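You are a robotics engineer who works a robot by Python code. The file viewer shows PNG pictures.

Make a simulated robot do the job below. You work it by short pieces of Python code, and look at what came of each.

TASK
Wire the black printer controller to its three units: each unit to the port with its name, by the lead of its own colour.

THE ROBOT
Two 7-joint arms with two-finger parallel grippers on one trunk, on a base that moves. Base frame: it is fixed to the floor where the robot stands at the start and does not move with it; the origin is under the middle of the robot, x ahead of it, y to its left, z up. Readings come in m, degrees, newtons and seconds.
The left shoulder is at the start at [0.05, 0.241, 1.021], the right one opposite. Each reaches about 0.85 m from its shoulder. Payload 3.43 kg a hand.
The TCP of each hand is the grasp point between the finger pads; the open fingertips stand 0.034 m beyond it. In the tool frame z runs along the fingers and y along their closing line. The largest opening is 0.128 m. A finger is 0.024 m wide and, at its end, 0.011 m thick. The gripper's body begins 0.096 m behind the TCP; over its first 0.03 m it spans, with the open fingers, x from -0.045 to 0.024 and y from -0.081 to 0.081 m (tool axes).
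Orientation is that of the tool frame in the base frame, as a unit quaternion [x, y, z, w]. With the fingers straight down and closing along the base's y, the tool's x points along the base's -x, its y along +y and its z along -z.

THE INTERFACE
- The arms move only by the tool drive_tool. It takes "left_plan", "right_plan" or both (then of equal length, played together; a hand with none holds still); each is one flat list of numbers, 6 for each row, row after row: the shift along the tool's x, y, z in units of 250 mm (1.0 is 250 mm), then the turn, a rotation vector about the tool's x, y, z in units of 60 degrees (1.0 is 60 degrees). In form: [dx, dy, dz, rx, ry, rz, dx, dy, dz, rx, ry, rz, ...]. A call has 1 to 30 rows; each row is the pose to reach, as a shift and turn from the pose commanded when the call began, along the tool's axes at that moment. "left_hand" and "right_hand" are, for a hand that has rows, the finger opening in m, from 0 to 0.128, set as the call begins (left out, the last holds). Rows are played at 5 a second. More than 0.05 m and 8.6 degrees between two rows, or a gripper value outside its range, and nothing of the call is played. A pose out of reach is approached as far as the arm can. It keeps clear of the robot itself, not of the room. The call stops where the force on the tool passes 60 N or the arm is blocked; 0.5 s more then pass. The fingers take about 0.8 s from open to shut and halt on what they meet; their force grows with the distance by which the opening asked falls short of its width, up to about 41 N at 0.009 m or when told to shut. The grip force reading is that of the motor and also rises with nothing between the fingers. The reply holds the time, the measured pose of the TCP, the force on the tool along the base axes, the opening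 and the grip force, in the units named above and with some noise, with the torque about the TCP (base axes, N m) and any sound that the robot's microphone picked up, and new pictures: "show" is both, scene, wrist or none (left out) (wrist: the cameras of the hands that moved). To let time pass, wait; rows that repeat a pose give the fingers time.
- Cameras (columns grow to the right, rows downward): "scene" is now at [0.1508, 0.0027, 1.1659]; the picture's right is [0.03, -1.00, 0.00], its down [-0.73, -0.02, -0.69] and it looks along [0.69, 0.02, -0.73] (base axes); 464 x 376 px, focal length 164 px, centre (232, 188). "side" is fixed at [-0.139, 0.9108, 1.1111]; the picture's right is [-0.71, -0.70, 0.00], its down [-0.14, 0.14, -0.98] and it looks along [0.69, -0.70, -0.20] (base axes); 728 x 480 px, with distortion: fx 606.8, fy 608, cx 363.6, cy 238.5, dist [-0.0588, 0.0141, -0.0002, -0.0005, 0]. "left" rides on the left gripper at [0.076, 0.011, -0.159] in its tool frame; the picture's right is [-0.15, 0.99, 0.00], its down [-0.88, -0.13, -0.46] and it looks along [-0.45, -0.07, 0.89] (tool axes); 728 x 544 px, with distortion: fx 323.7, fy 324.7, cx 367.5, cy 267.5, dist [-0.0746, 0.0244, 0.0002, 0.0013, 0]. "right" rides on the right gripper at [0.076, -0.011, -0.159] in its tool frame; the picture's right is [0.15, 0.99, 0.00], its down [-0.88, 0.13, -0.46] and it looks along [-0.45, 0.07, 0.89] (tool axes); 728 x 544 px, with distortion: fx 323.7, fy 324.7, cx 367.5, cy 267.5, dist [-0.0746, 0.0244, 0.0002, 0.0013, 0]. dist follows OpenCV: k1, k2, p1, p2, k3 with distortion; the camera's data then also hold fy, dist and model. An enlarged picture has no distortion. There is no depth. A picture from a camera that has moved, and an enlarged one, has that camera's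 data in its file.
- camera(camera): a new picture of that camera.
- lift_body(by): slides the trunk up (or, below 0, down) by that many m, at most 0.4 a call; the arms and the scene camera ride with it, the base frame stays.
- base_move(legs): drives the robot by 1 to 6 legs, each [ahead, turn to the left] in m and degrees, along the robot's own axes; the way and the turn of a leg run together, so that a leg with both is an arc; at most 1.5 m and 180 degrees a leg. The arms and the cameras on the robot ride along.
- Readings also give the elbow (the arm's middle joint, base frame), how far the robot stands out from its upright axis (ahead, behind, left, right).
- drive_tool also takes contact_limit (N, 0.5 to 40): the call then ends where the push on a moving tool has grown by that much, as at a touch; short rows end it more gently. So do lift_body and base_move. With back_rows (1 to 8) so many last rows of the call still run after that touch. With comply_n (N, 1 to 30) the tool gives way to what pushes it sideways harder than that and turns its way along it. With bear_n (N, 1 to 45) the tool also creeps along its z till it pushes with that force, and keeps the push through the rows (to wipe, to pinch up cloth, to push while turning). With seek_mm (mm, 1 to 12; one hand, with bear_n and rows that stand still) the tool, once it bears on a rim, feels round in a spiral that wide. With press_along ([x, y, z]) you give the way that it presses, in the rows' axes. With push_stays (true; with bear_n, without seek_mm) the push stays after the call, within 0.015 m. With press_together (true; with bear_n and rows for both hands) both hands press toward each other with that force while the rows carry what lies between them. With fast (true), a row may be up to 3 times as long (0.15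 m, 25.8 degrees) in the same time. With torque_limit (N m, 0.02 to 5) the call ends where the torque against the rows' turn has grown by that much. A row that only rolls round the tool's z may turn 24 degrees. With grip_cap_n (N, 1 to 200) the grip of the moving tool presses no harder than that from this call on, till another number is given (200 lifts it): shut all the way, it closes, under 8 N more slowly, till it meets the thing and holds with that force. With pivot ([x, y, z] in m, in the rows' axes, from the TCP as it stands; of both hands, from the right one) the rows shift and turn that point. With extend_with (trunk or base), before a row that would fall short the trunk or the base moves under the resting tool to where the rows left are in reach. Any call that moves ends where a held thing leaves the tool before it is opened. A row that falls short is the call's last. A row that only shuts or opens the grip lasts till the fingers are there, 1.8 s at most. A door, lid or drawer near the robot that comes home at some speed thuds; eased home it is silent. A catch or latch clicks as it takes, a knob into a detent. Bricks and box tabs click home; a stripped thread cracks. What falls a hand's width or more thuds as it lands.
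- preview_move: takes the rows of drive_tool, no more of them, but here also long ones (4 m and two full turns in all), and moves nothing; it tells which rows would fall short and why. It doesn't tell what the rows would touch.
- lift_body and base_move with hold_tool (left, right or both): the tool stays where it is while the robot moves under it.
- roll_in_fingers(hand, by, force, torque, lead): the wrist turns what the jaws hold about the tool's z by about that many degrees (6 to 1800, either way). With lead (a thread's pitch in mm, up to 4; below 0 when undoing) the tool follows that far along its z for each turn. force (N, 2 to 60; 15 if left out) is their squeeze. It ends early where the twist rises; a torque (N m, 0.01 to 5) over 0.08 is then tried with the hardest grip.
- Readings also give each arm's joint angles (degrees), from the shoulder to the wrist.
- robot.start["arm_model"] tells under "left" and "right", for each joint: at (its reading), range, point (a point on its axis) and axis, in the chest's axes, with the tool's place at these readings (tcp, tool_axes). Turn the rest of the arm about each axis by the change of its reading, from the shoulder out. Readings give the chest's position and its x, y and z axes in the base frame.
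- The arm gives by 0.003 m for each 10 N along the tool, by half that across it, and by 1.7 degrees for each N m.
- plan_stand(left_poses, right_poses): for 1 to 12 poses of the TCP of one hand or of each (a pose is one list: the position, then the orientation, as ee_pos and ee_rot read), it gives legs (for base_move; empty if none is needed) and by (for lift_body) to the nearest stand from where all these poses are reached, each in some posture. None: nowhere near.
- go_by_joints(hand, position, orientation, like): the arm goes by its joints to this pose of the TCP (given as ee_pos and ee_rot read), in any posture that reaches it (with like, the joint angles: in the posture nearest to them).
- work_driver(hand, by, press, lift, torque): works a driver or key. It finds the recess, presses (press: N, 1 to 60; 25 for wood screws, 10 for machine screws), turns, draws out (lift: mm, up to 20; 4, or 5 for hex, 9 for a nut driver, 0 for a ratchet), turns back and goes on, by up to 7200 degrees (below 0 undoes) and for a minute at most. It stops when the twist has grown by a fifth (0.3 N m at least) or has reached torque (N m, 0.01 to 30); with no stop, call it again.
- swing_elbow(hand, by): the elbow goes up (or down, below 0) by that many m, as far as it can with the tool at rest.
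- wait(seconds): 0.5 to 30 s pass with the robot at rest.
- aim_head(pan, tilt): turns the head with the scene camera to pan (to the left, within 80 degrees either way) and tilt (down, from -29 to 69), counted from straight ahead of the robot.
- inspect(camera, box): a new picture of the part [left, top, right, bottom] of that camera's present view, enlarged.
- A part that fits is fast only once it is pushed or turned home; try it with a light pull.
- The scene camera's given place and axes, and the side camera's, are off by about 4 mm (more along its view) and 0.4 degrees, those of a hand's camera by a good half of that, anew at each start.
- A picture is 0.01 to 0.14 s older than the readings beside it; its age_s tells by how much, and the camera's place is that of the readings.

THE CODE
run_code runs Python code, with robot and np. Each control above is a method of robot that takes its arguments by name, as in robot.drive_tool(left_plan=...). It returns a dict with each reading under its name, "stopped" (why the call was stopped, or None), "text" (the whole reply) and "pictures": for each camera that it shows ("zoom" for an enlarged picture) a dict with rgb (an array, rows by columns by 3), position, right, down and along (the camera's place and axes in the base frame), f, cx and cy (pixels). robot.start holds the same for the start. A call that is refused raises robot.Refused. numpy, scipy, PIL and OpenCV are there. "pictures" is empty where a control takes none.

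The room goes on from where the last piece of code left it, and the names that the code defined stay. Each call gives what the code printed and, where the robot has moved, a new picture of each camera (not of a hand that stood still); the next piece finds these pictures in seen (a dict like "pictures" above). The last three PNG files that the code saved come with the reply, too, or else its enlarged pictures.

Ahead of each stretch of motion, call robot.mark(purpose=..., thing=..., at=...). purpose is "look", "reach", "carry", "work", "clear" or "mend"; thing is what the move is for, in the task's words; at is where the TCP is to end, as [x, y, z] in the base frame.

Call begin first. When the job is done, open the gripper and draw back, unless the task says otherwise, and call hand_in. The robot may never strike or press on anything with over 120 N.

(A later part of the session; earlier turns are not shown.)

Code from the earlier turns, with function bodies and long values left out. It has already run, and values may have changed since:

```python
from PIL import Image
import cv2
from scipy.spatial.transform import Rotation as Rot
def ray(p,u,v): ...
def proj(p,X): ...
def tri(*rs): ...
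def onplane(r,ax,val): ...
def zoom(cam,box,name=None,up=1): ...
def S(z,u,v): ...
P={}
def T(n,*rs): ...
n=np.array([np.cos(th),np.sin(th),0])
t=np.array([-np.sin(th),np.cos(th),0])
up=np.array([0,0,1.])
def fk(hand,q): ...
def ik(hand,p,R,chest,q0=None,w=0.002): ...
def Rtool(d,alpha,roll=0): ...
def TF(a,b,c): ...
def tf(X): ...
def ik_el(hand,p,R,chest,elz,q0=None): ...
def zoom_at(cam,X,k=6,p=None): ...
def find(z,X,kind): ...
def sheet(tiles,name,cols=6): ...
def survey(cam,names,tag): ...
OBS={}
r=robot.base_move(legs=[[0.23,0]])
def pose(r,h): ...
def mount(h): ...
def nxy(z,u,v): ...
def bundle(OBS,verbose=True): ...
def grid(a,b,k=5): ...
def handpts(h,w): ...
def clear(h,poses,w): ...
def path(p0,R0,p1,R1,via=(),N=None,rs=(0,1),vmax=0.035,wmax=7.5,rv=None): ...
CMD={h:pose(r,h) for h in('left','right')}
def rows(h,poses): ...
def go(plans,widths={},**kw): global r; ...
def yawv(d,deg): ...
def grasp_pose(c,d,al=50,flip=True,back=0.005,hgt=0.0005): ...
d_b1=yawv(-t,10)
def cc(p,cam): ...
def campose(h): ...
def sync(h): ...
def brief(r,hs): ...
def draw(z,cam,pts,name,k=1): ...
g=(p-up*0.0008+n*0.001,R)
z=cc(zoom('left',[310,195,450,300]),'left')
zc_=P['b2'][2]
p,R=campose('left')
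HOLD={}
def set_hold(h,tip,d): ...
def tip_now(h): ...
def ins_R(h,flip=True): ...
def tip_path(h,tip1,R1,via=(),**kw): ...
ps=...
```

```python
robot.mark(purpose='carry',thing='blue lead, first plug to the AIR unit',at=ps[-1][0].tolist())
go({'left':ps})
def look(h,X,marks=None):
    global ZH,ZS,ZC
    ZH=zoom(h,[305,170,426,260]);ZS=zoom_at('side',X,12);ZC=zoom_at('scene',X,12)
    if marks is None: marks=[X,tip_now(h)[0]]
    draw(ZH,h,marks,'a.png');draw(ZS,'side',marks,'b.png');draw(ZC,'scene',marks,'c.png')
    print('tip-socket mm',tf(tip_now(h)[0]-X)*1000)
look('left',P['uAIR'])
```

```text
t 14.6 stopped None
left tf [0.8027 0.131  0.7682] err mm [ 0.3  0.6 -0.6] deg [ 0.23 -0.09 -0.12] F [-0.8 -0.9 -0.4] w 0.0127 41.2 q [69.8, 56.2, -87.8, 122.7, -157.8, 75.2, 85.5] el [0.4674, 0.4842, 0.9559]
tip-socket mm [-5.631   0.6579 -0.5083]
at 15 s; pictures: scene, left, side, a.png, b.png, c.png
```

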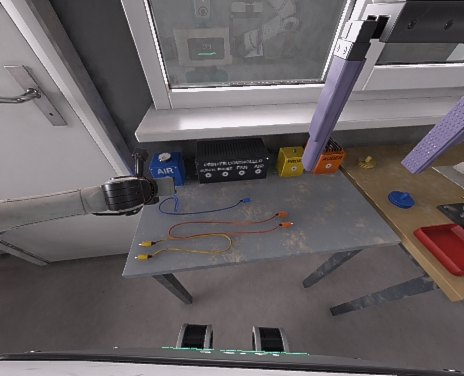

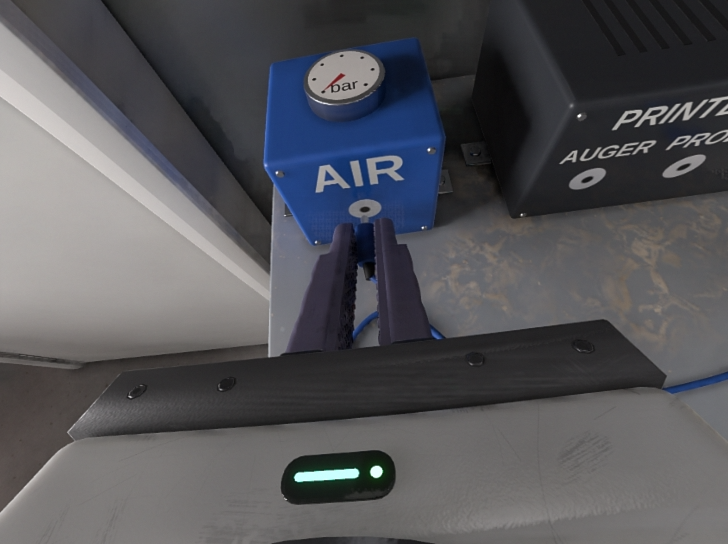

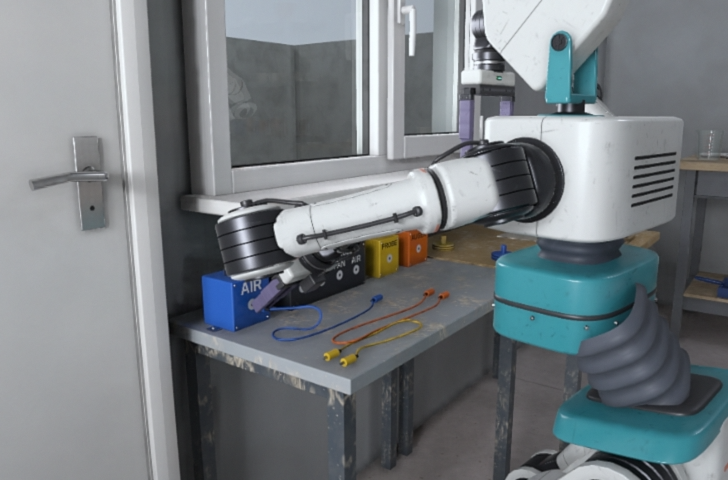

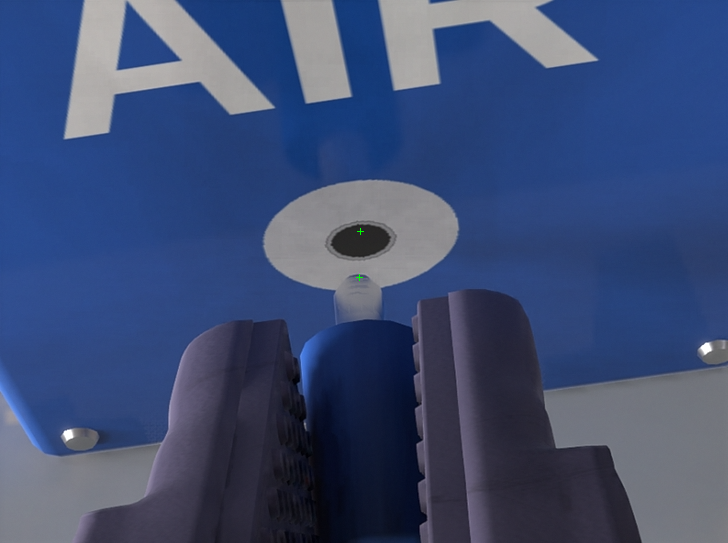

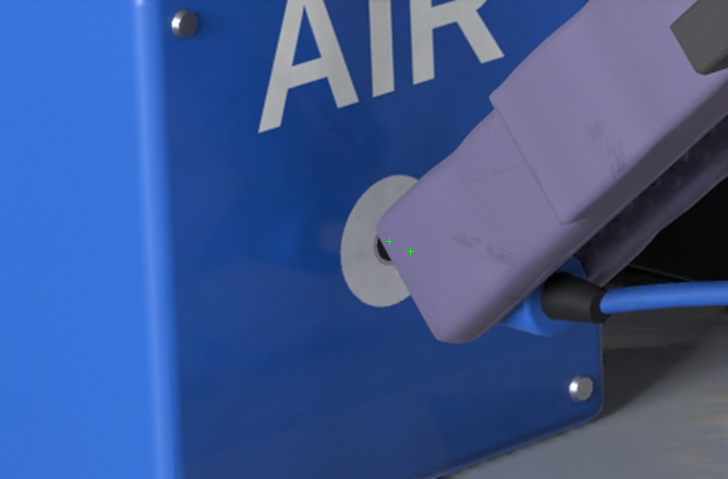

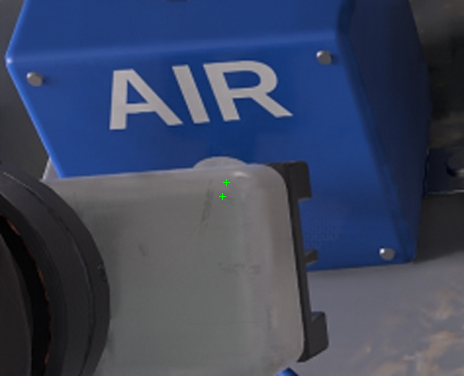

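```python
def plug_lines(tip,a):
    u=np.cross(a,up);u/=np.linalg.norm(u);v=np.cross(a,u);an=np.linspace(0,2*np.pi,40)
    return [np.array([tip-a*s+rr*(u*np.cos(x)+v*np.sin(x)) for x in an]) for s,rr in((0.0025,0.0026),(0.009,0.007),(0.035,0.007),(0.045,0.0028))]
def drawl(z,cam,lines,k=1):
    im=cv2.resize(z['rgb'],None,fx=k,fy=k,interpolation=cv2.INTER_CUBIC);c=cc(z,cam)
    for L in lines:
        q=np.array([proj(c,X)*k-0.5 for X in L]);cv2.polylines(im,[np.int32(q*16)],False,(0,255,0),1,cv2.LINE_AA,4)
    return im
o,tl=survey('left',['cAUGER','cPROBE'],3);OBS.update(o)
OBS[(3,'left','uAIR')]=dict(pos=np.array(ZH['position']),R=np.c_[ZH['right'],ZH['down'],ZH['along']],xy=nxy(ZH,361,235.5))
CAL,VW,X=bundle(OBS);P.update(X)
L=plug_lines(*tip_now('left'))
Image.fromarray(drawl(ZS,'side',L,2)[300:800,600:1400]).save('a.png');Image.fromarray(drawl(zoom('left',[305,200,426,290]),'left',L)).save('b.png')
print(tf(tip_now('left')[0]-P['uAIR'])*1000,tf(tip_now('left')[1]))
```

```text
rms 0.4117798690684418 1.834961382400498
scene [-0.2588 -0.1545  4.9782] [-0.1597  0.1013  0.1263]
side [-2.7769  4.1659  3.2896] [ 0.1379 -0.0701  0.1515]
left [ 1.0288 -0.6486  1.4246] [ 0.0041 -0.0324 -0.2826]
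right [-0.9705 -0.227  -5.0461] [0.1448 0.0133 0.1189]
(0, 'left') [-0.36  0.06  0.09] [-0.01 -0.05 -0.  ]
(0, 'scene') [-0.04 -0.09 -0.08] [ 0. -0. -0.]
(1, 'left') [-0.21  0.28 -0.  ] [-0.01  0.   -0.03]
(1, 'right') [-0.06 -0.31 -0.25] [0.03 0.   0.01]
(1, 'scene') [0.03 0.09 0.13] [-0.01  0.    0.01]
(2, 'left') [ 0.04  0.56 -0.33] [-0.03  0.01 -0.01]
(3, 'left') [-0.03 -0.17  0.18] [ 0.01 -0.01 -0.01]
b1 [ 0.798  -0.0333  0.7054] [ 0.7851 -0.1468  0.7054] [0.0006 0.0005 0.0009]
b2 [ 0.7598 -0.04    0.7055] [ 0.7463 -0.148   0.7055] [0.0006 0.0005 0.0009]
cAIR [ 0.8745 -0.0871  0.743 ] [ 0.8532 -0.211   0.743 ] [0.0006 0.0005 0.0008]
cAUGER [0.8471 0.103  0.743 ] [ 0.8532 -0.0189  0.743 ] [0.0006 0.0004 0.0008]
cFAN [ 0.8654 -0.0237  0.743 ] [ 0.8532 -0.1469  0.743 ] [0.0006 0.0005 0.0008]
cPROBE [0.8563 0.0395 0.7429] [ 0.8532 -0.083   0.7429] [0.0006 0.0004 0.0008]
o1 [ 0.7042 -0.1577  0.7054] [ 0.6745 -0.2565  0.7054] [0.0005 0.0006 0.0009]
o2 [ 0.6655 -0.1629  0.7053] [ 0.6355 -0.2561  0.7053] [0.0005 0.0006 0.0009]
uAIR [0.8259 0.2505 0.7431] [0.8532 0.1301 0.7431] [0.0006 0.0004 0.0009]
uAUGER [ 0.9157 -0.373   0.743 ] [ 0.8532 -0.4998  0.743 ] [0.0009 0.0011 0.0009]
uPROBE [ 0.8951 -0.2295  0.743 ] [ 0.8532 -0.3549  0.743 ] [0.0007 0.0007 0.0008]
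y1 [0.5911 0.253  0.7054] [0.6211 0.1661 0.7054] [0.0005 0.0004 0.0009]
y2 [0.5532 0.249  0.7054] [0.5831 0.1676 0.7054] [0.0005 0.0004 0.0009]
[-5.3126  0.7309 -0.5858] [ 1.     -0.002   0.0015]
at 15 s; pictures: a.png, b.png
```

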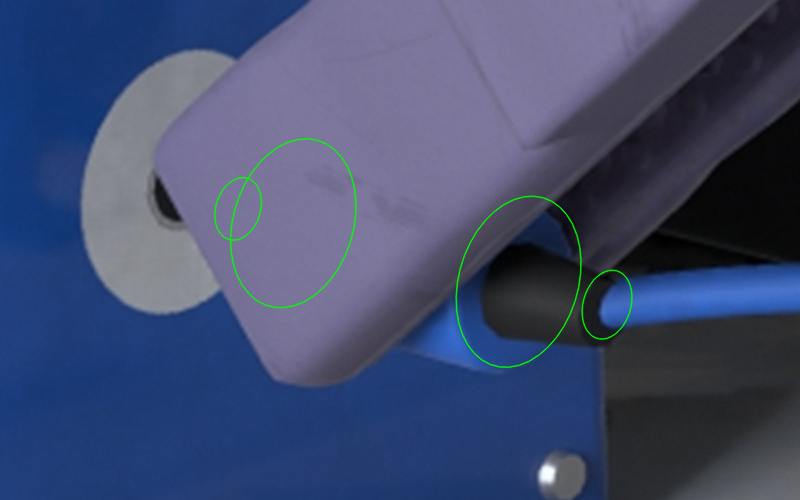

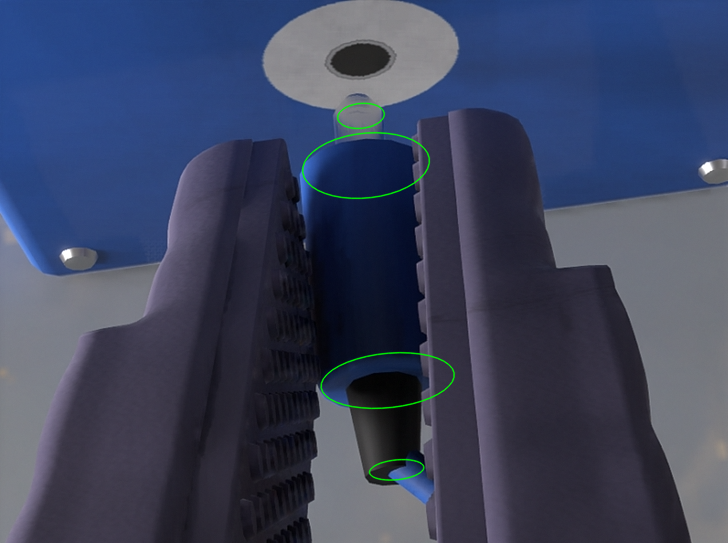

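```python
tp,a=tip_now('left');set_hold('left',tp-up*0.0004+t*0.0002,a)
sync('left');R1=ins_R('left');Xs=P['uAIR'];k=HOLD['left'][0]
ps=[(Xs+n*s-R1@k,R1) for s in(-0.003,-0.0015,0,0.0015,0.003,0.0045,0.006,0.0075,0.009,0.0105,0.012)]
robot.mark(purpose='work',thing='blue plug into the AIR unit',at=ps[-3][0].tolist())
go({'left':ps},contact_limit=12)
look('left',Xs)
```

```text
t 17.4 stopped stopped in row 11 (left hand): the force on the tool changed by as much as was asked; the commanded pose now lies on the row's line, as far along as the tool got
left tf [0.8145 0.1289 0.7692] err mm [-5.6 -1.2  0. ] deg [0.1  0.   0.34] F [-2.3 -0.4 -0.2] w 0.0127 40.9 q [69.8, 55.2, -87.1, 120.6, -157.1, 74.7, 84.7] el [0.4727, 0.4819, 0.9552]
  > stopped in row 11 (left hand): the force on the tool changed by as much as was asked; the commanded pose now lies on the row's line, as far along as the tool got
tip-socket mm [ 6.3912 -0.8883  0.0034]
at 17 s; pictures: scene, left, side, a.png, b.png, c.png
```

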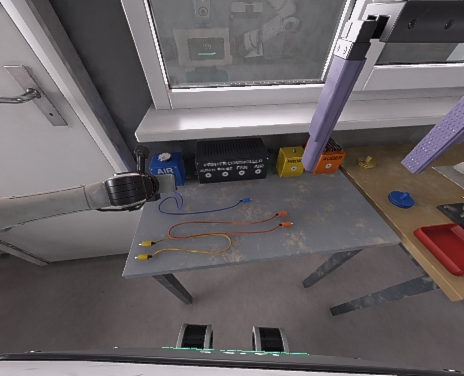

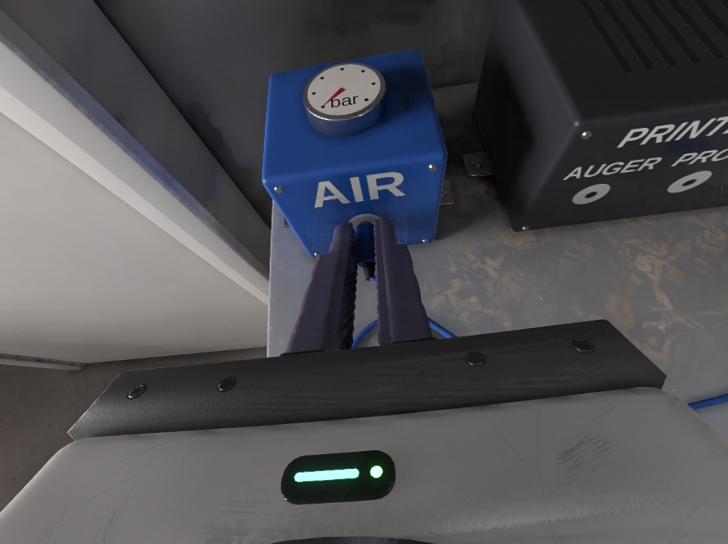

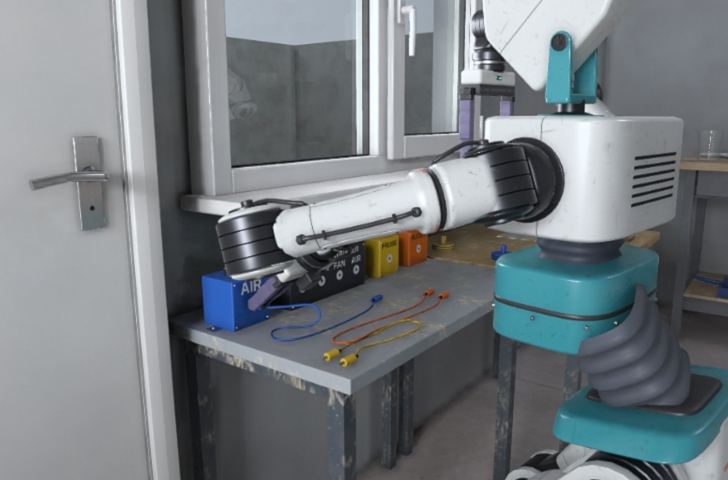

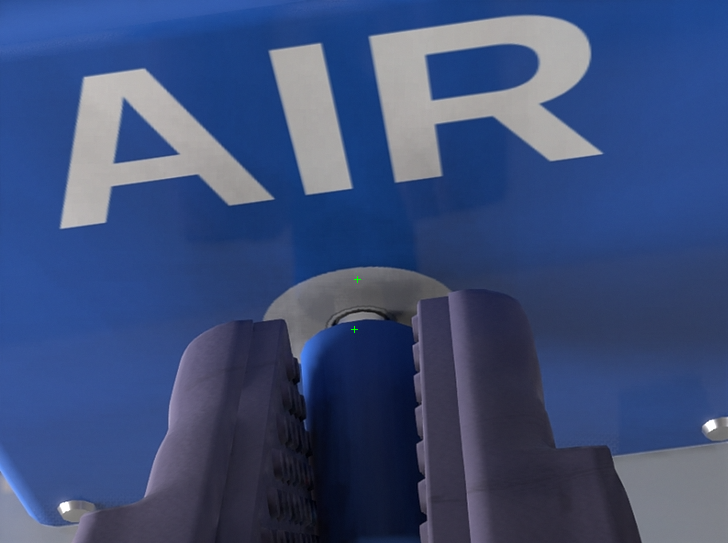

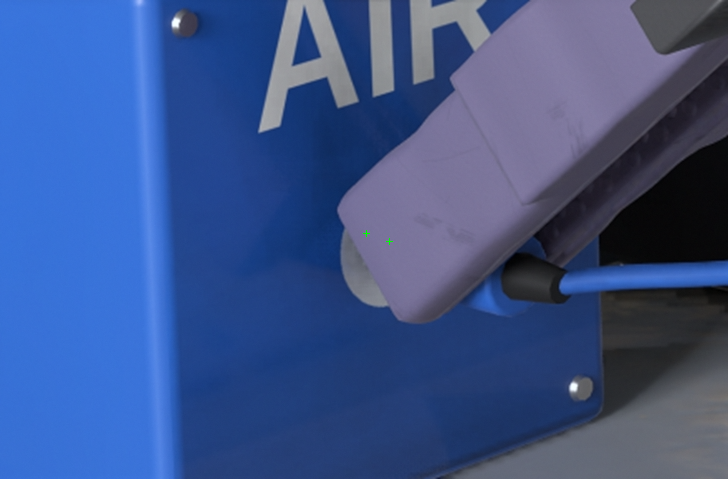

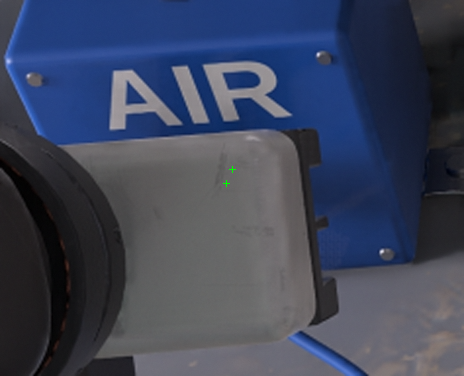

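```python
sync('left');p,R=CMD['left']
go({'left':[(p+n*s+t*0.0003,R) for s in(0.002,0.004,0.0055,0.007,0.008,0.009,0.009,0.009)]},contact_limit=28)
look('left',Xs)
```

```text
t 19.2 stopped None
left tf [0.8182 0.1298 0.77  ] err mm [-5.2  0.5  0.8] deg [0.07 0.33 0.09] F [-13.1   2.2   3.7] w 0.0127 41.2 q [70.1, 54.6, -86.7, 119.4, -156.2, 74.4, 83.9] el [0.4728, 0.482, 0.9591]
  > left_mean force: [-12.45, 0.25, 3.55]
  > right_mean force: [0.02, 0.11, -0.4]
  > heard: snap
tip-socket mm [10.0247  0.0577  0.5436]
at 19 s; pictures: scene, left, side, a.png, b.png, c.png
```

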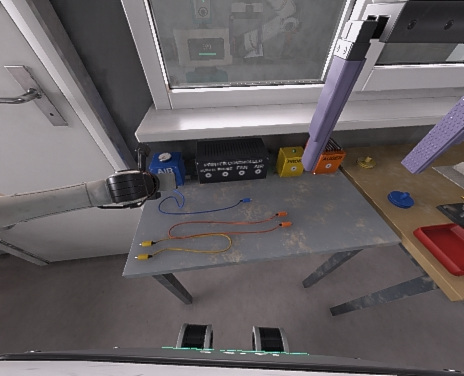

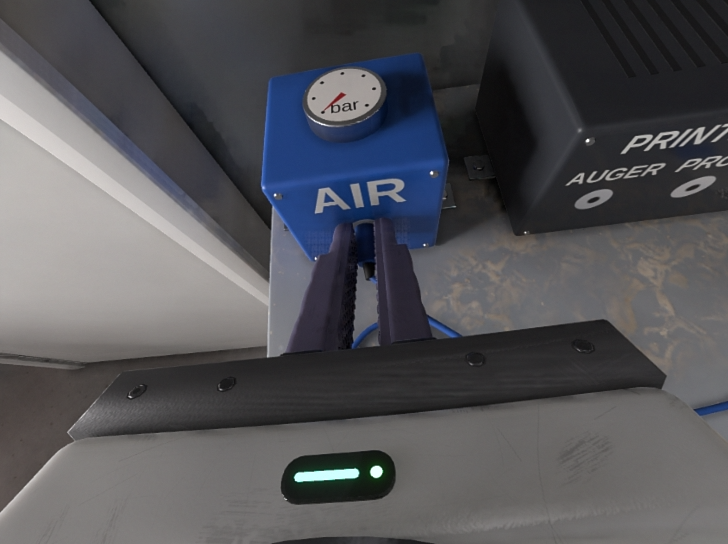

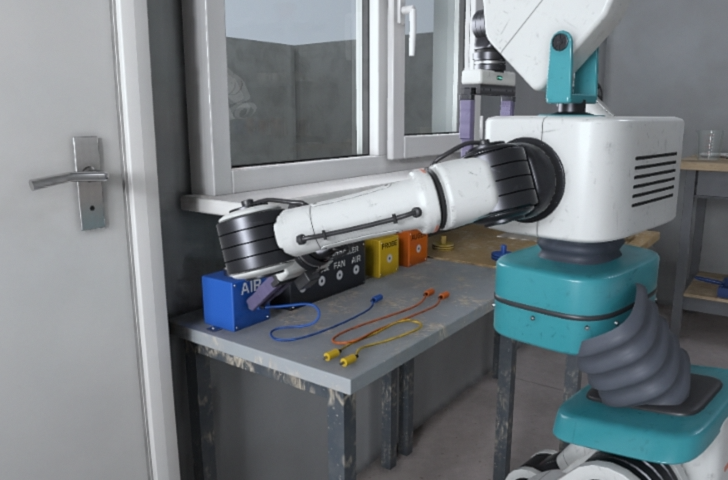

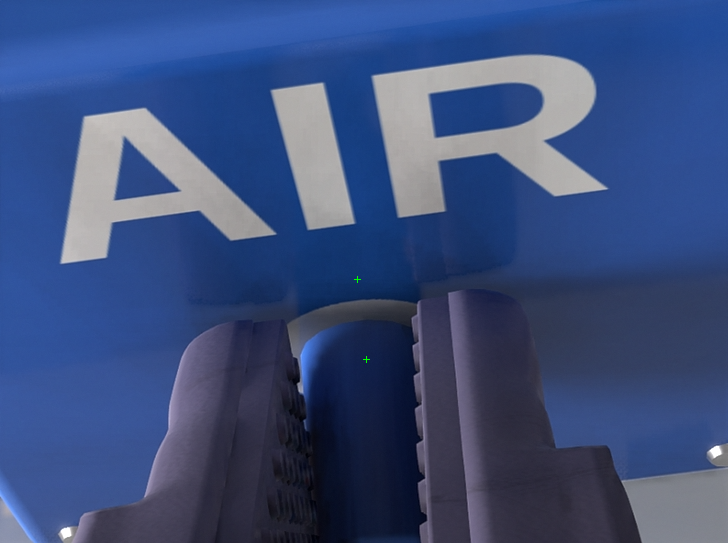

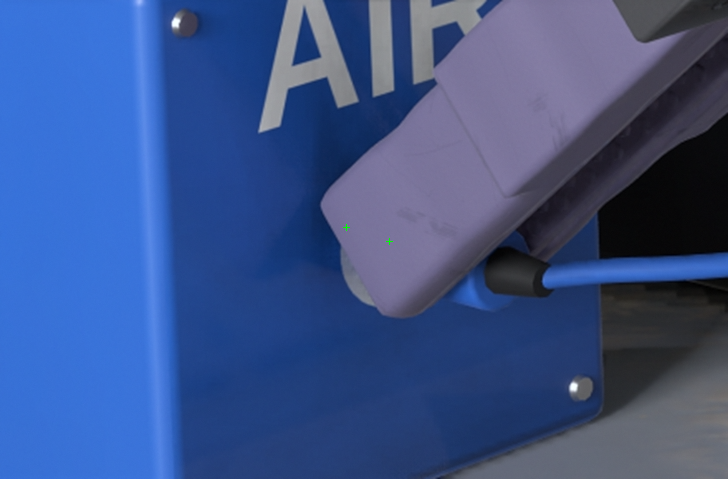

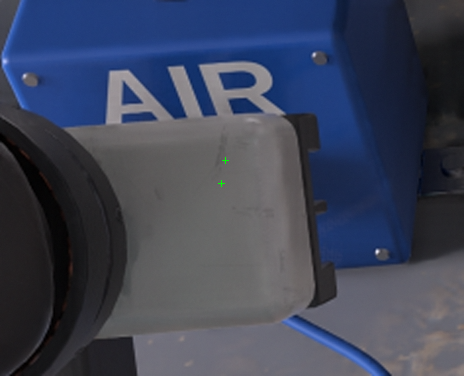

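```python
robot.mark(purpose='work',thing='light pull on the blue plug in the AIR unit',at=(campose('left')[0]).tolist())
p,R=CMD['left']
go({'left':[(p-n*s,R) for s in(0.004,0.0065,0.0065,0.0065)]})
print('tip-socket mm',tf(tip_now('left')[0]-Xs)*1000)
o,tl=survey('scene',['b2','o1','o2','y1','y2'],4);sheet(tl,'a.png')
def plug_from(ob,cam,zz=0.7054):
    e=CAL[cam];o=ob['pos']+ob['R']@e[:3];d=ob['R']@Rot.from_rotvec(e[3:]).apply(np.r_[ob['xy'],1]);return onplane((o,d),2,zz)
for k_,ob in o.items(): print(k_,tf(plug_from(ob,'scene')),tf(P[k_[2]]))
```

```text
t 20.1 stopped None
left tf [0.8182 0.1297 0.7701] err mm [1.2 0.5 0.9] deg [ 0.01 -0.15 -0.08] F [-0.1 -0.2  1.4] w 0.0127 41.2 q [69.7, 54.9, -86.8, 119.9, -157.1, 74.2, 84.3] el [0.4744, 0.4803, 0.9565]
  > left_mean force: [-0.72, 0.3, 0.77]
  > right_mean force: [0.14, 0.14, 0.31]
tip-socket mm [10.1635 -0.1667  1.0252]
(4, 'scene', 'b2') [ 0.7465 -0.1482  0.7054] [ 0.7463 -0.148   0.7055]
(4, 'scene', 'o1') [ 0.6745 -0.2566  0.7054] [ 0.6745 -0.2565  0.7054]
(4, 'scene', 'o2') [ 0.6356 -0.2561  0.7054] [ 0.6355 -0.2561  0.7053]
(4, 'scene', 'y1') [0.6211 0.166  0.7054] [0.6211 0.1661 0.7054]
(4, 'scene', 'y2') [0.583  0.1676 0.7054] [0.5831 0.1676 0.7054]
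at 20 s; pictures: scene, side, a.png
```

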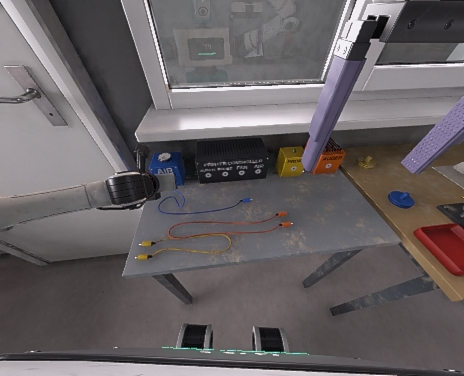

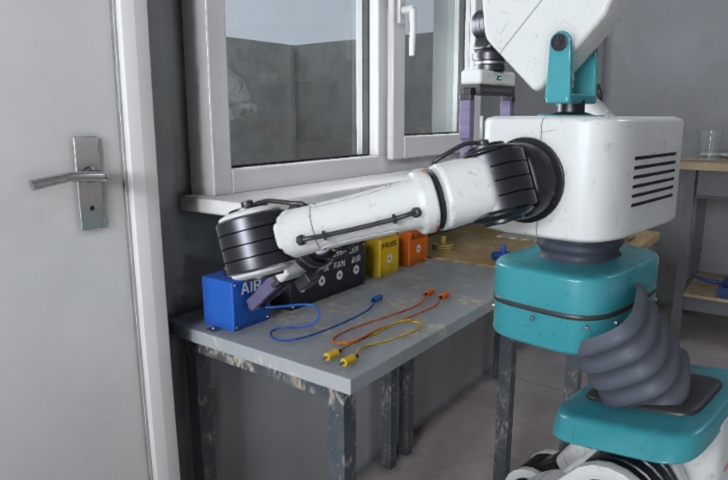

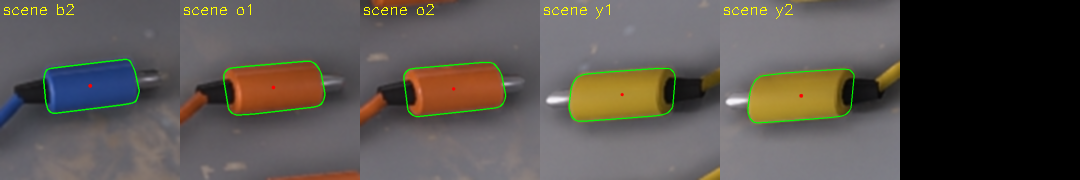

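```python
p,R=CMD['left']
go({'left':[(p-n*s,R) for s in(0.0025,0.0025,0.0025)]})
print('tip-socket mm',tf(tip_now('left')[0]-Xs)*1000)
```

```text
t 20.8 stopped None
left tf [0.8169 0.1297 0.7691] err mm [ 2.5  0.5 -0.2] deg [ 0.02 -0.49 -0.01] F [ 5.5 -0.9  0.8] w 0.0127 41.4 q [69.4, 55.0, -86.8, 120.1, -157.9, 74.4, 84.7] el [0.4724, 0.4837, 0.9528]
  > left_mean force: [5.41, 0.96, 0.5]
  > right_mean force: [-0.18, -0.73, -0.27]
tip-socket mm [ 9.0966 -0.0849  0.2231]
at 21 s; pictures: scene, side
```

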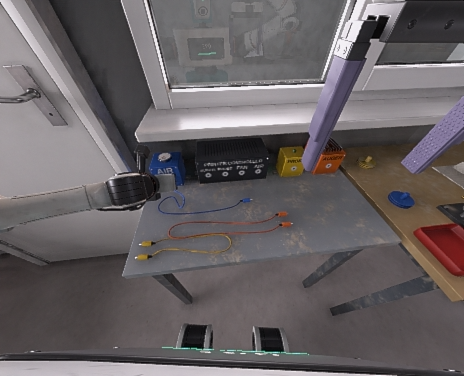

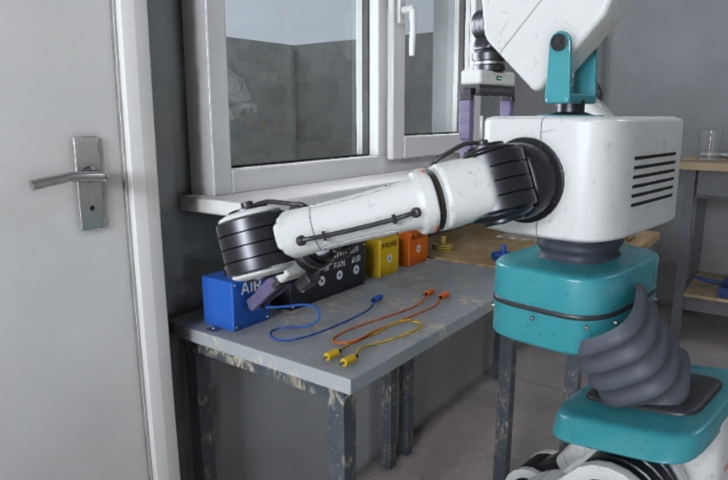

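```python
def release(h,thing):
    p,R=CMD[h];p0=p+n*0.0015;p1=p0+up*0.028-n*0.022
    robot.mark(purpose='clear',thing=thing,at=p1.tolist())
    go({h:[(p0,R)]*3+path(p0,R,p1,R,N=3)},{h:0.028})
release('left','blue plug in the AIR unit')
Image.fromarray(zoom_at('side',P['uAIR'],10)['rgb']).save('b.png')
sync('left');d_=yawv(-t,3);G=grasp_pose(P['b2'],d_,back=0.0055,hgt=0.0024)
ps=path(*CMD['left'],G[0]+up*0.02,G[1],via=[TF(0.73,0.08,0.83),G[0]+up*0.07],rs=(0,0.92))
print(len(ps),clear('left',ps,0.03));pv=robot.preview_move(left_plan=rows('left',ps))['text'];print(pv)
if pv.startswith('every'):
    robot.mark(purpose='reach',thing='blue lead, second plug',at=G[0].tolist());go({'left':ps})
    o,tl=survey('left',['b2'],5)
    for k_,ob in o.items(): print(k_,tf(plug_from(ob,'left')),tf(P[k_[2]]))
    zoom('left',[310,195,450,300],'a.png')
```

```text
t 22.4 stopped None
left tf [0.7937 0.1292 0.7954] err mm [-0.2  0.  -1.8] deg [ 0.05 -0.19 -0.05] F [ 0.6 -0.1  0.1] w 0.0285 0.1 q [71.3, 56.9, -84.8, 126.2, -154.4, 79.3, 84.1] el [0.4671, 0.4874, 0.9648]
17 {('fing', 'air'): (np.float64(0.0302), 0), ('body', 'sill'): (np.float64(0.034), 12), ('wrist', 'sill'): (np.float64(0.0337), 15)}
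every row is in reach
t 26.1 stopped None
left tf [ 0.7466 -0.1246  0.7556] err mm [ 1.6 -0.4  4. ] deg [-0.37  0.25 -0.18] F [0.1 0.5 0.3] w 0.0285 0.0 q [75.3, 34.9, -90.4, 90.8, -73.5, 36.9, -37.7] el [0.5456, 0.4003, 0.9551]
(5, 'left', 'b2') [ 0.747  -0.1505  0.7054] [ 0.7463 -0.148   0.7055]
at 26 s; pictures: scene, left, side, b.png, a.png
```

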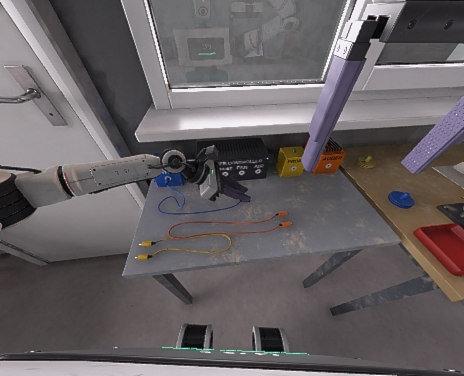

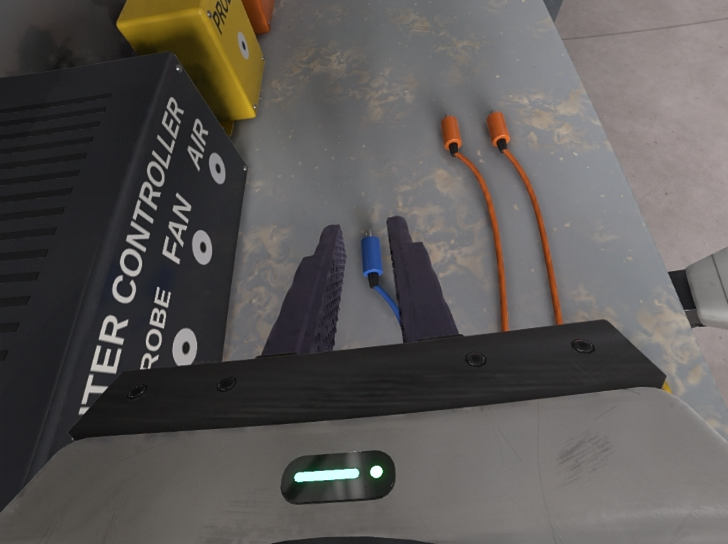

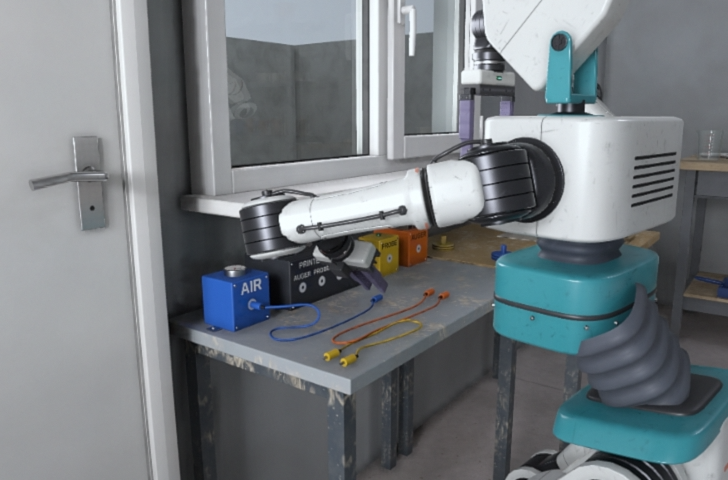

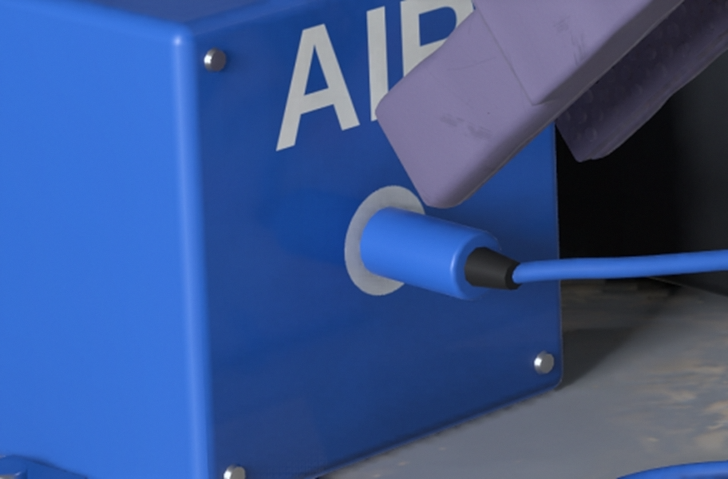

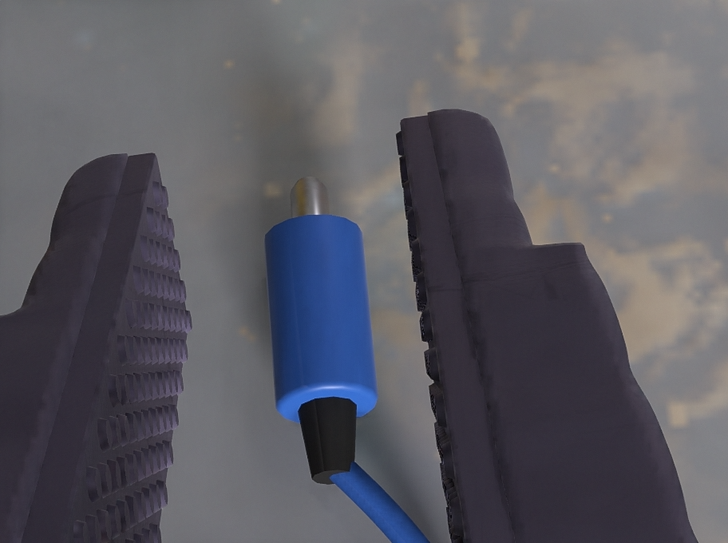

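```python
def grab(h,c,d,**kw):
    sync(h);G=grasp_pose(c,d,**{**dict(back=0.0055,hgt=0.0022),**kw})
    go({h:path(*CMD[h],*G,via=[G[0]+up*0.012],N=6)},contact_limit=4)
    sync(h);p,R=CMD[h];g=G[0].copy();g[2]=max(G[0][2]-0.0003,p[2]-0.0012)
    if p[2]-G[0][2]>0.003: print('not down');return False
    go({h:[(g,R)]*4},{h:0.0});return True
def meas_hold(h,d,name='a.png'):
    # plug between the pads, level, at table height; its place along the axis from the body's front edge
    p,R=campose(h);z=zoom(h,[305,200,426,290]);y=R[:,1];a=d-y*(d@y);a[2]=0;a/=np.linalg.norm(a)
    c=p+R@np.array([0,0,0.034]);c[2]=0.7054;cz=cc(z,h)
    hsv=cv2.cvtColor(cv2.GaussianBlur(z['rgb'],(0,0),1),cv2.COLOR_RGB2HSV)
    ss=np.arange(-0.004,0.025,0.0001);sat=np.array([hsv[int(v),int(u),1] for u,v in(proj(cz,c+a*s+up*0.007) for s in ss)])
    i=np.argmax(sat<0.65*np.median(sat[:30]));print('front at',ss[i])
    set_hold(h,c+a*(ss[i]+0.0095),a)
    Image.fromarray(drawl(z,h,plug_lines(*tip_now(h)))).save(name);print(HOLD[h])
print(HOLD)
if grab('left',TF(0.7467,-0.149,0.7054),d_): meas_hold('left',d_)
```

```text
{'left': (array([ 0.0088, -0.0001,  0.0514]), array([ 0.6407, -0.001 ,  0.7678]))}
t 27.6 stopped None
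left tf [ 0.7448 -0.1232  0.732 ] err mm [-0.6  2.   0.5] deg [-0.04 -0.07 -0.12] F [0.5 0.3 2.8] w 0.0283 0.1 q [72.8, 34.3, -91.0, 89.5, -74.5, 35.2, -39.5] el [0.5453, 0.3943, 0.9451]
t 28.5 stopped None
left tf [ 0.7453 -0.1242  0.7318] err mm [-0.1  1.   0.7] deg [-0.09 -0.05 -0.04] F [-0.9  2.7  4.5] w 0.0123 41.0 q [72.8, 34.1, -91.0, 89.4, -74.6, 35.0, -39.4] el [0.5408, 0.3982, 0.9411]
  > left_mean force: [-0.85, 2.23, 4.15]
  > right_mean force: [-0.24, -0.29, -0.09]
front at 0.012799999999999971
(array([0.0107, 0.    , 0.0541]), array([ 0.641 , -0.    ,  0.7676]))
at 29 s; pictures: scene, left, side, a.png
```

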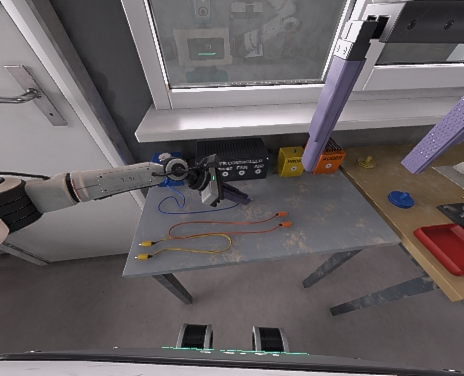

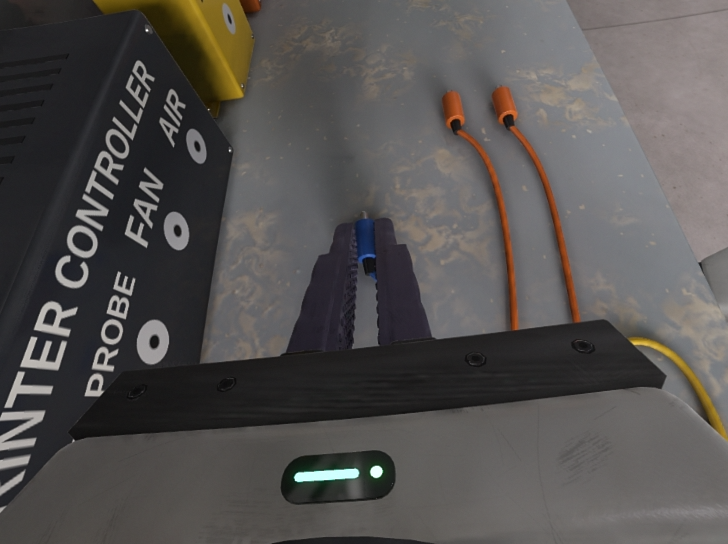

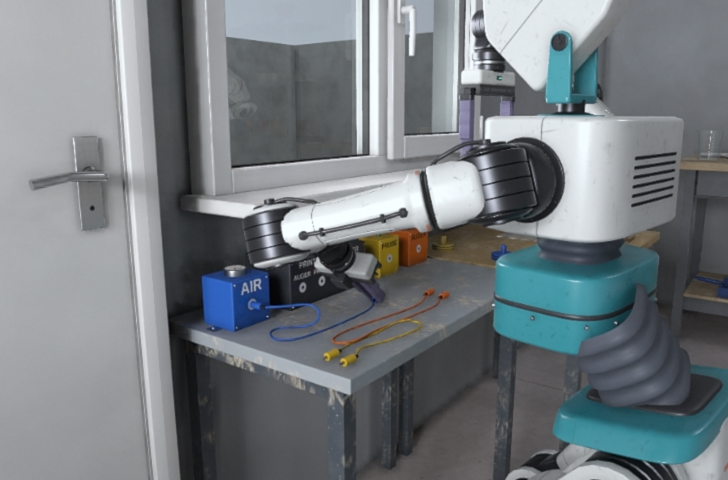

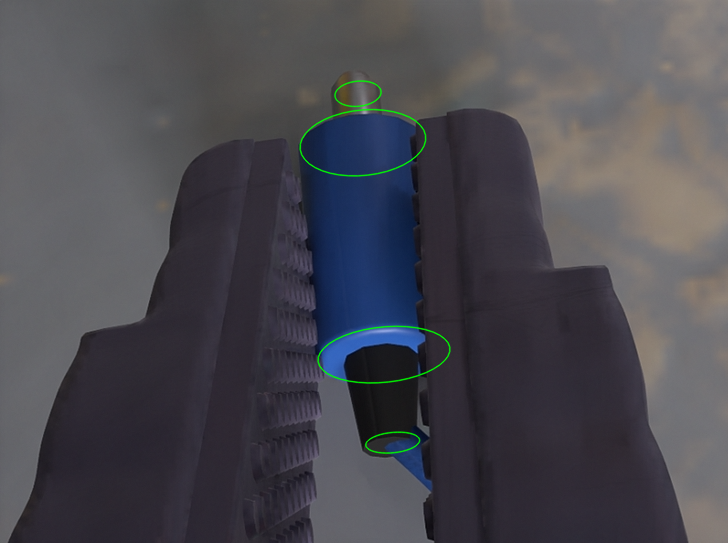

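```python
def carry(h,key,thing,via,flip=True,**kw):
    global Xs
    sync(h);Xs=P[key]
    ps=tip_path(h,Xs-n*0.007,ins_R(h,flip),via=via,**{**dict(rs=(0.05,0.95),vmax=0.03),**kw})
    cl=clear(h,ps,0.013);print(len(ps),cl);pv=robot.preview_move(**{h+'_plan':rows(h,ps)})['text'];print(pv)
    if pv.startswith('every') and all(v[0]>0.012 for v in cl.values()):
        robot.mark(purpose='carry',thing=thing,at=ps[-1][0].tolist());go({h:ps});look2(h,Xs)
def look2(h,X):
    L=plug_lines(*tip_now(h));an=np.linspace(0,2*np.pi,40);L.append(np.array([X+0.0112*(t*np.cos(x)+up*np.sin(x)) for x in an]))
    Image.fromarray(drawl(zoom(h,[300,185,440,290]),h,L)).save('a.png')
    Image.fromarray(drawl(zoom_at('side',X,12),'side',L)).save('b.png');Image.fromarray(drawl(zoom_at('scene',X,12),'scene',L)).save('c.png')
    print('tip-socket mm',tf(tip_now(h)[0]-X)*1000,tf(tip_now(h)[1]))
tp=tip_now('left')[0]
carry('left','cAIR',"blue lead, second plug to the controller's AIR port",[tp+up*0.05,P['cAIR']-n*0.06+up*0.003])
```

```text
18 {('fing', 'ctrl'): (np.float64(0.0223), 17), ('wrist', 'sill'): (np.float64(0.0359), 0)}
every row is in reach
t 32.6 stopped None
left tf [ 0.7974 -0.2109  0.7655] err mm [-0.4  0.1 -3.9] deg [ 0.29  0.22 -0.1 ] F [ 0.1  0.7 -0.4] w 0.0123 41.2 q [79.6, -9.2, -97.4, 72.0, -148.3, 85.4, 97.0] el [0.5816, 0.1686, 0.9658]
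tip-socket mm [-7.512   0.131  -4.0965] [ 1.     -0.0017 -0.0038]
at 33 s; pictures: scene, left, side, a.png, b.png, c.png
```

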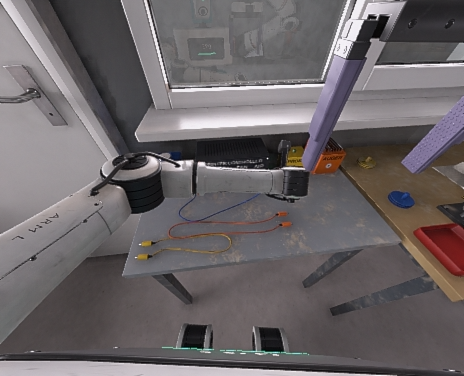

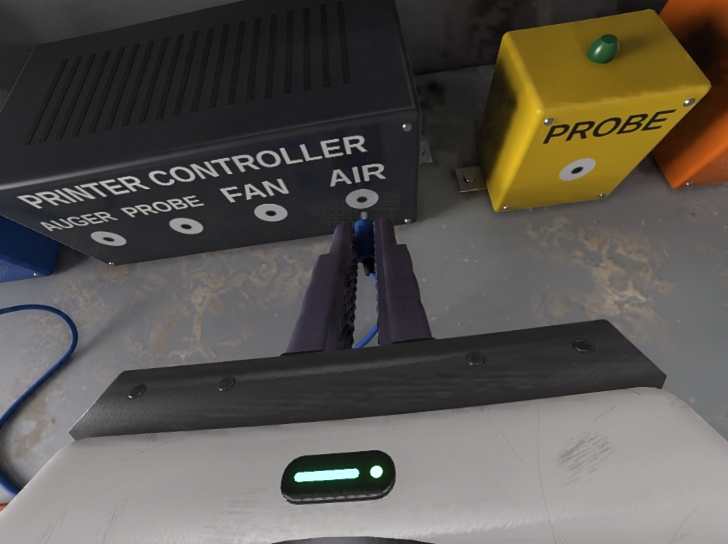

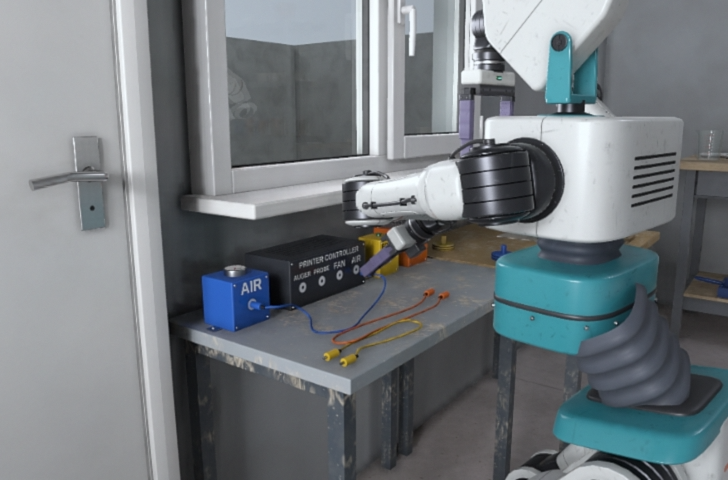

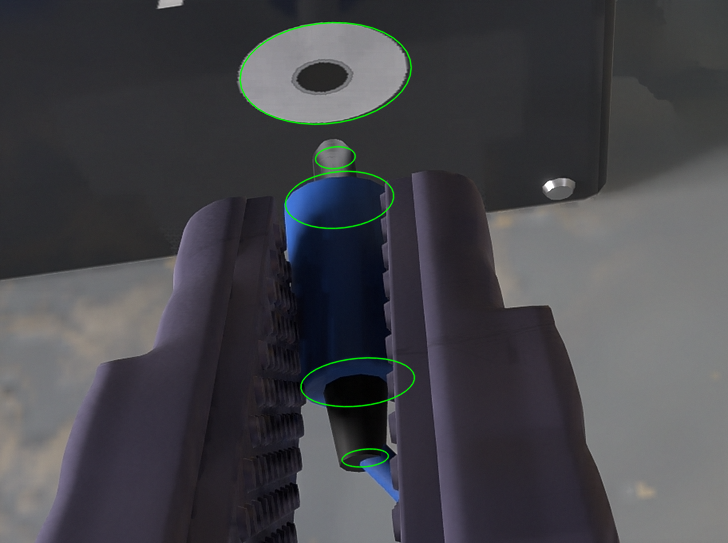

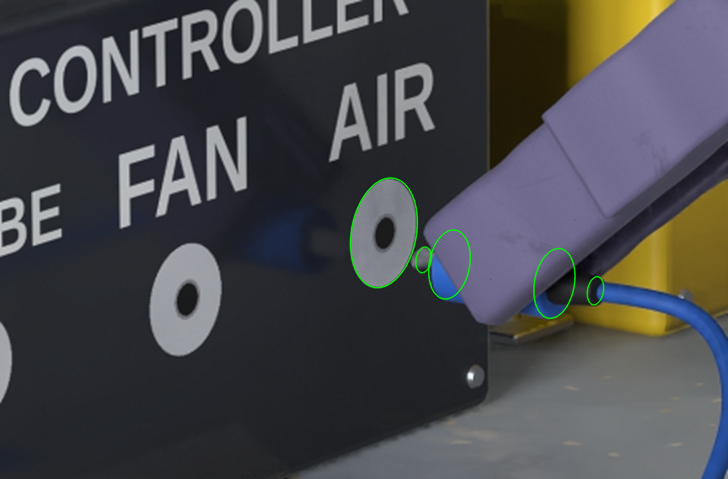

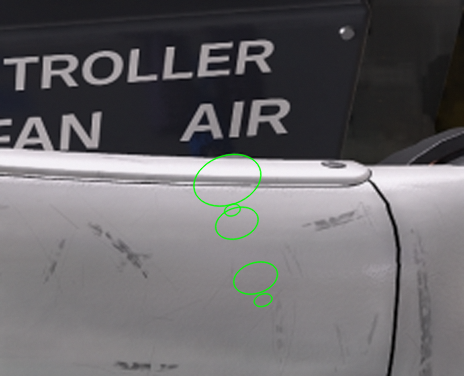

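```python
def insert(h,thing,flip=True,off=np.zeros(3)):
    X=Xs+off;R1=ins_R(h,flip);k=HOLD[h][0]
    robot.mark(purpose='work',thing=thing,at=(X+n*0.01-R1@k).tolist())
    e=tf(tip_now(h)[0]-X)
    if np.hypot(e[1],e[2])>0.0011:
        sync(h);go({h:path(*CMD[h],X-n*0.003-R1@k,R1,N=2)})
        e=tf(tip_now(h)[0]-X);print('e',e*1000)
        if np.hypot(e[1],e[2])>0.002: return False
    sync(h)
    go({h:[(X+n*s-R1@k,R1) for s in(-0.0015,0.001,0.004,0.007,0.010,0.012,0.014,0.0155,0.0155)]},contact_limit=24)
    e=tf(tip_now(h)[0]-X);print('e',e*1000)
    return 'snap' in r['text'] and e[0]>0.0088
def tug(h,thing):
    robot.mark(purpose='work',thing=thing,at=campose(h)[0].tolist())
    p,R=CMD[h];s=(p-campose(h)[0])@n+0.0033
    go({h:[(p-n*x,R) for x in(s*0.6,s,s,s)]});print('tip-socket mm',tf(tip_now(h)[0]-Xs)*1000)
ok=insert('left',"blue plug into the controller's AIR port")
if ok and not r['stopped']: tug('left',"light pull on the blue plug in the AIR port")
look2('left',Xs)
```

```text
t 33.4 stopped None
left tf [ 0.8008 -0.2117  0.7699] err mm [-0.9 -0.8  0.5] deg [-0.12  0.22  0.38] F [0.7 0.6 0.5] w 0.0123 41.7 q [82.2, -9.7, -99.9, 71.2, -144.9, 83.9, 98.8] el [0.5851, 0.1674, 0.9754]
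e [-4.0313 -0.5039  0.3118]
t 35.3 stopped None
left tf [ 0.8159 -0.2106  0.7697] err mm [-4.4  0.3  0.3] deg [0.02 0.37 0.11] F [-9.6  4.3  1.1] w 0.0123 40.9 q [82.2, -9.9, -99.7, 68.2, -144.5, 81.6, 96.7] el [0.5857, 0.1637, 0.9773]
  > heard: snap
e [10.9414  0.4094  0.0295]
t 36.2 stopped None
left tf [ 0.8145 -0.2115  0.7698] err mm [ 1.9 -0.6  0.4] deg [-0.07 -0.41  0.02] F [ 4.1  0.1 -0.4] w 0.0123 41.4 q [82.1, -9.6, -100.0, 69.2, -145.5, 81.8, 97.6] el [0.5857, 0.168, 0.9805]
  > left_mean force: [3.18, 1.49, -0.8]
  > right_mean force: [-0.2, 0.03, -0.25]
tip-socket mm [ 9.895  -0.5643  0.7679]
tip-socket mm [ 9.895  -0.5643  0.7679] [1.     0.0004 0.0071]
at 36 s; pictures: scene, left, side, a.png, b.png, c.png
```

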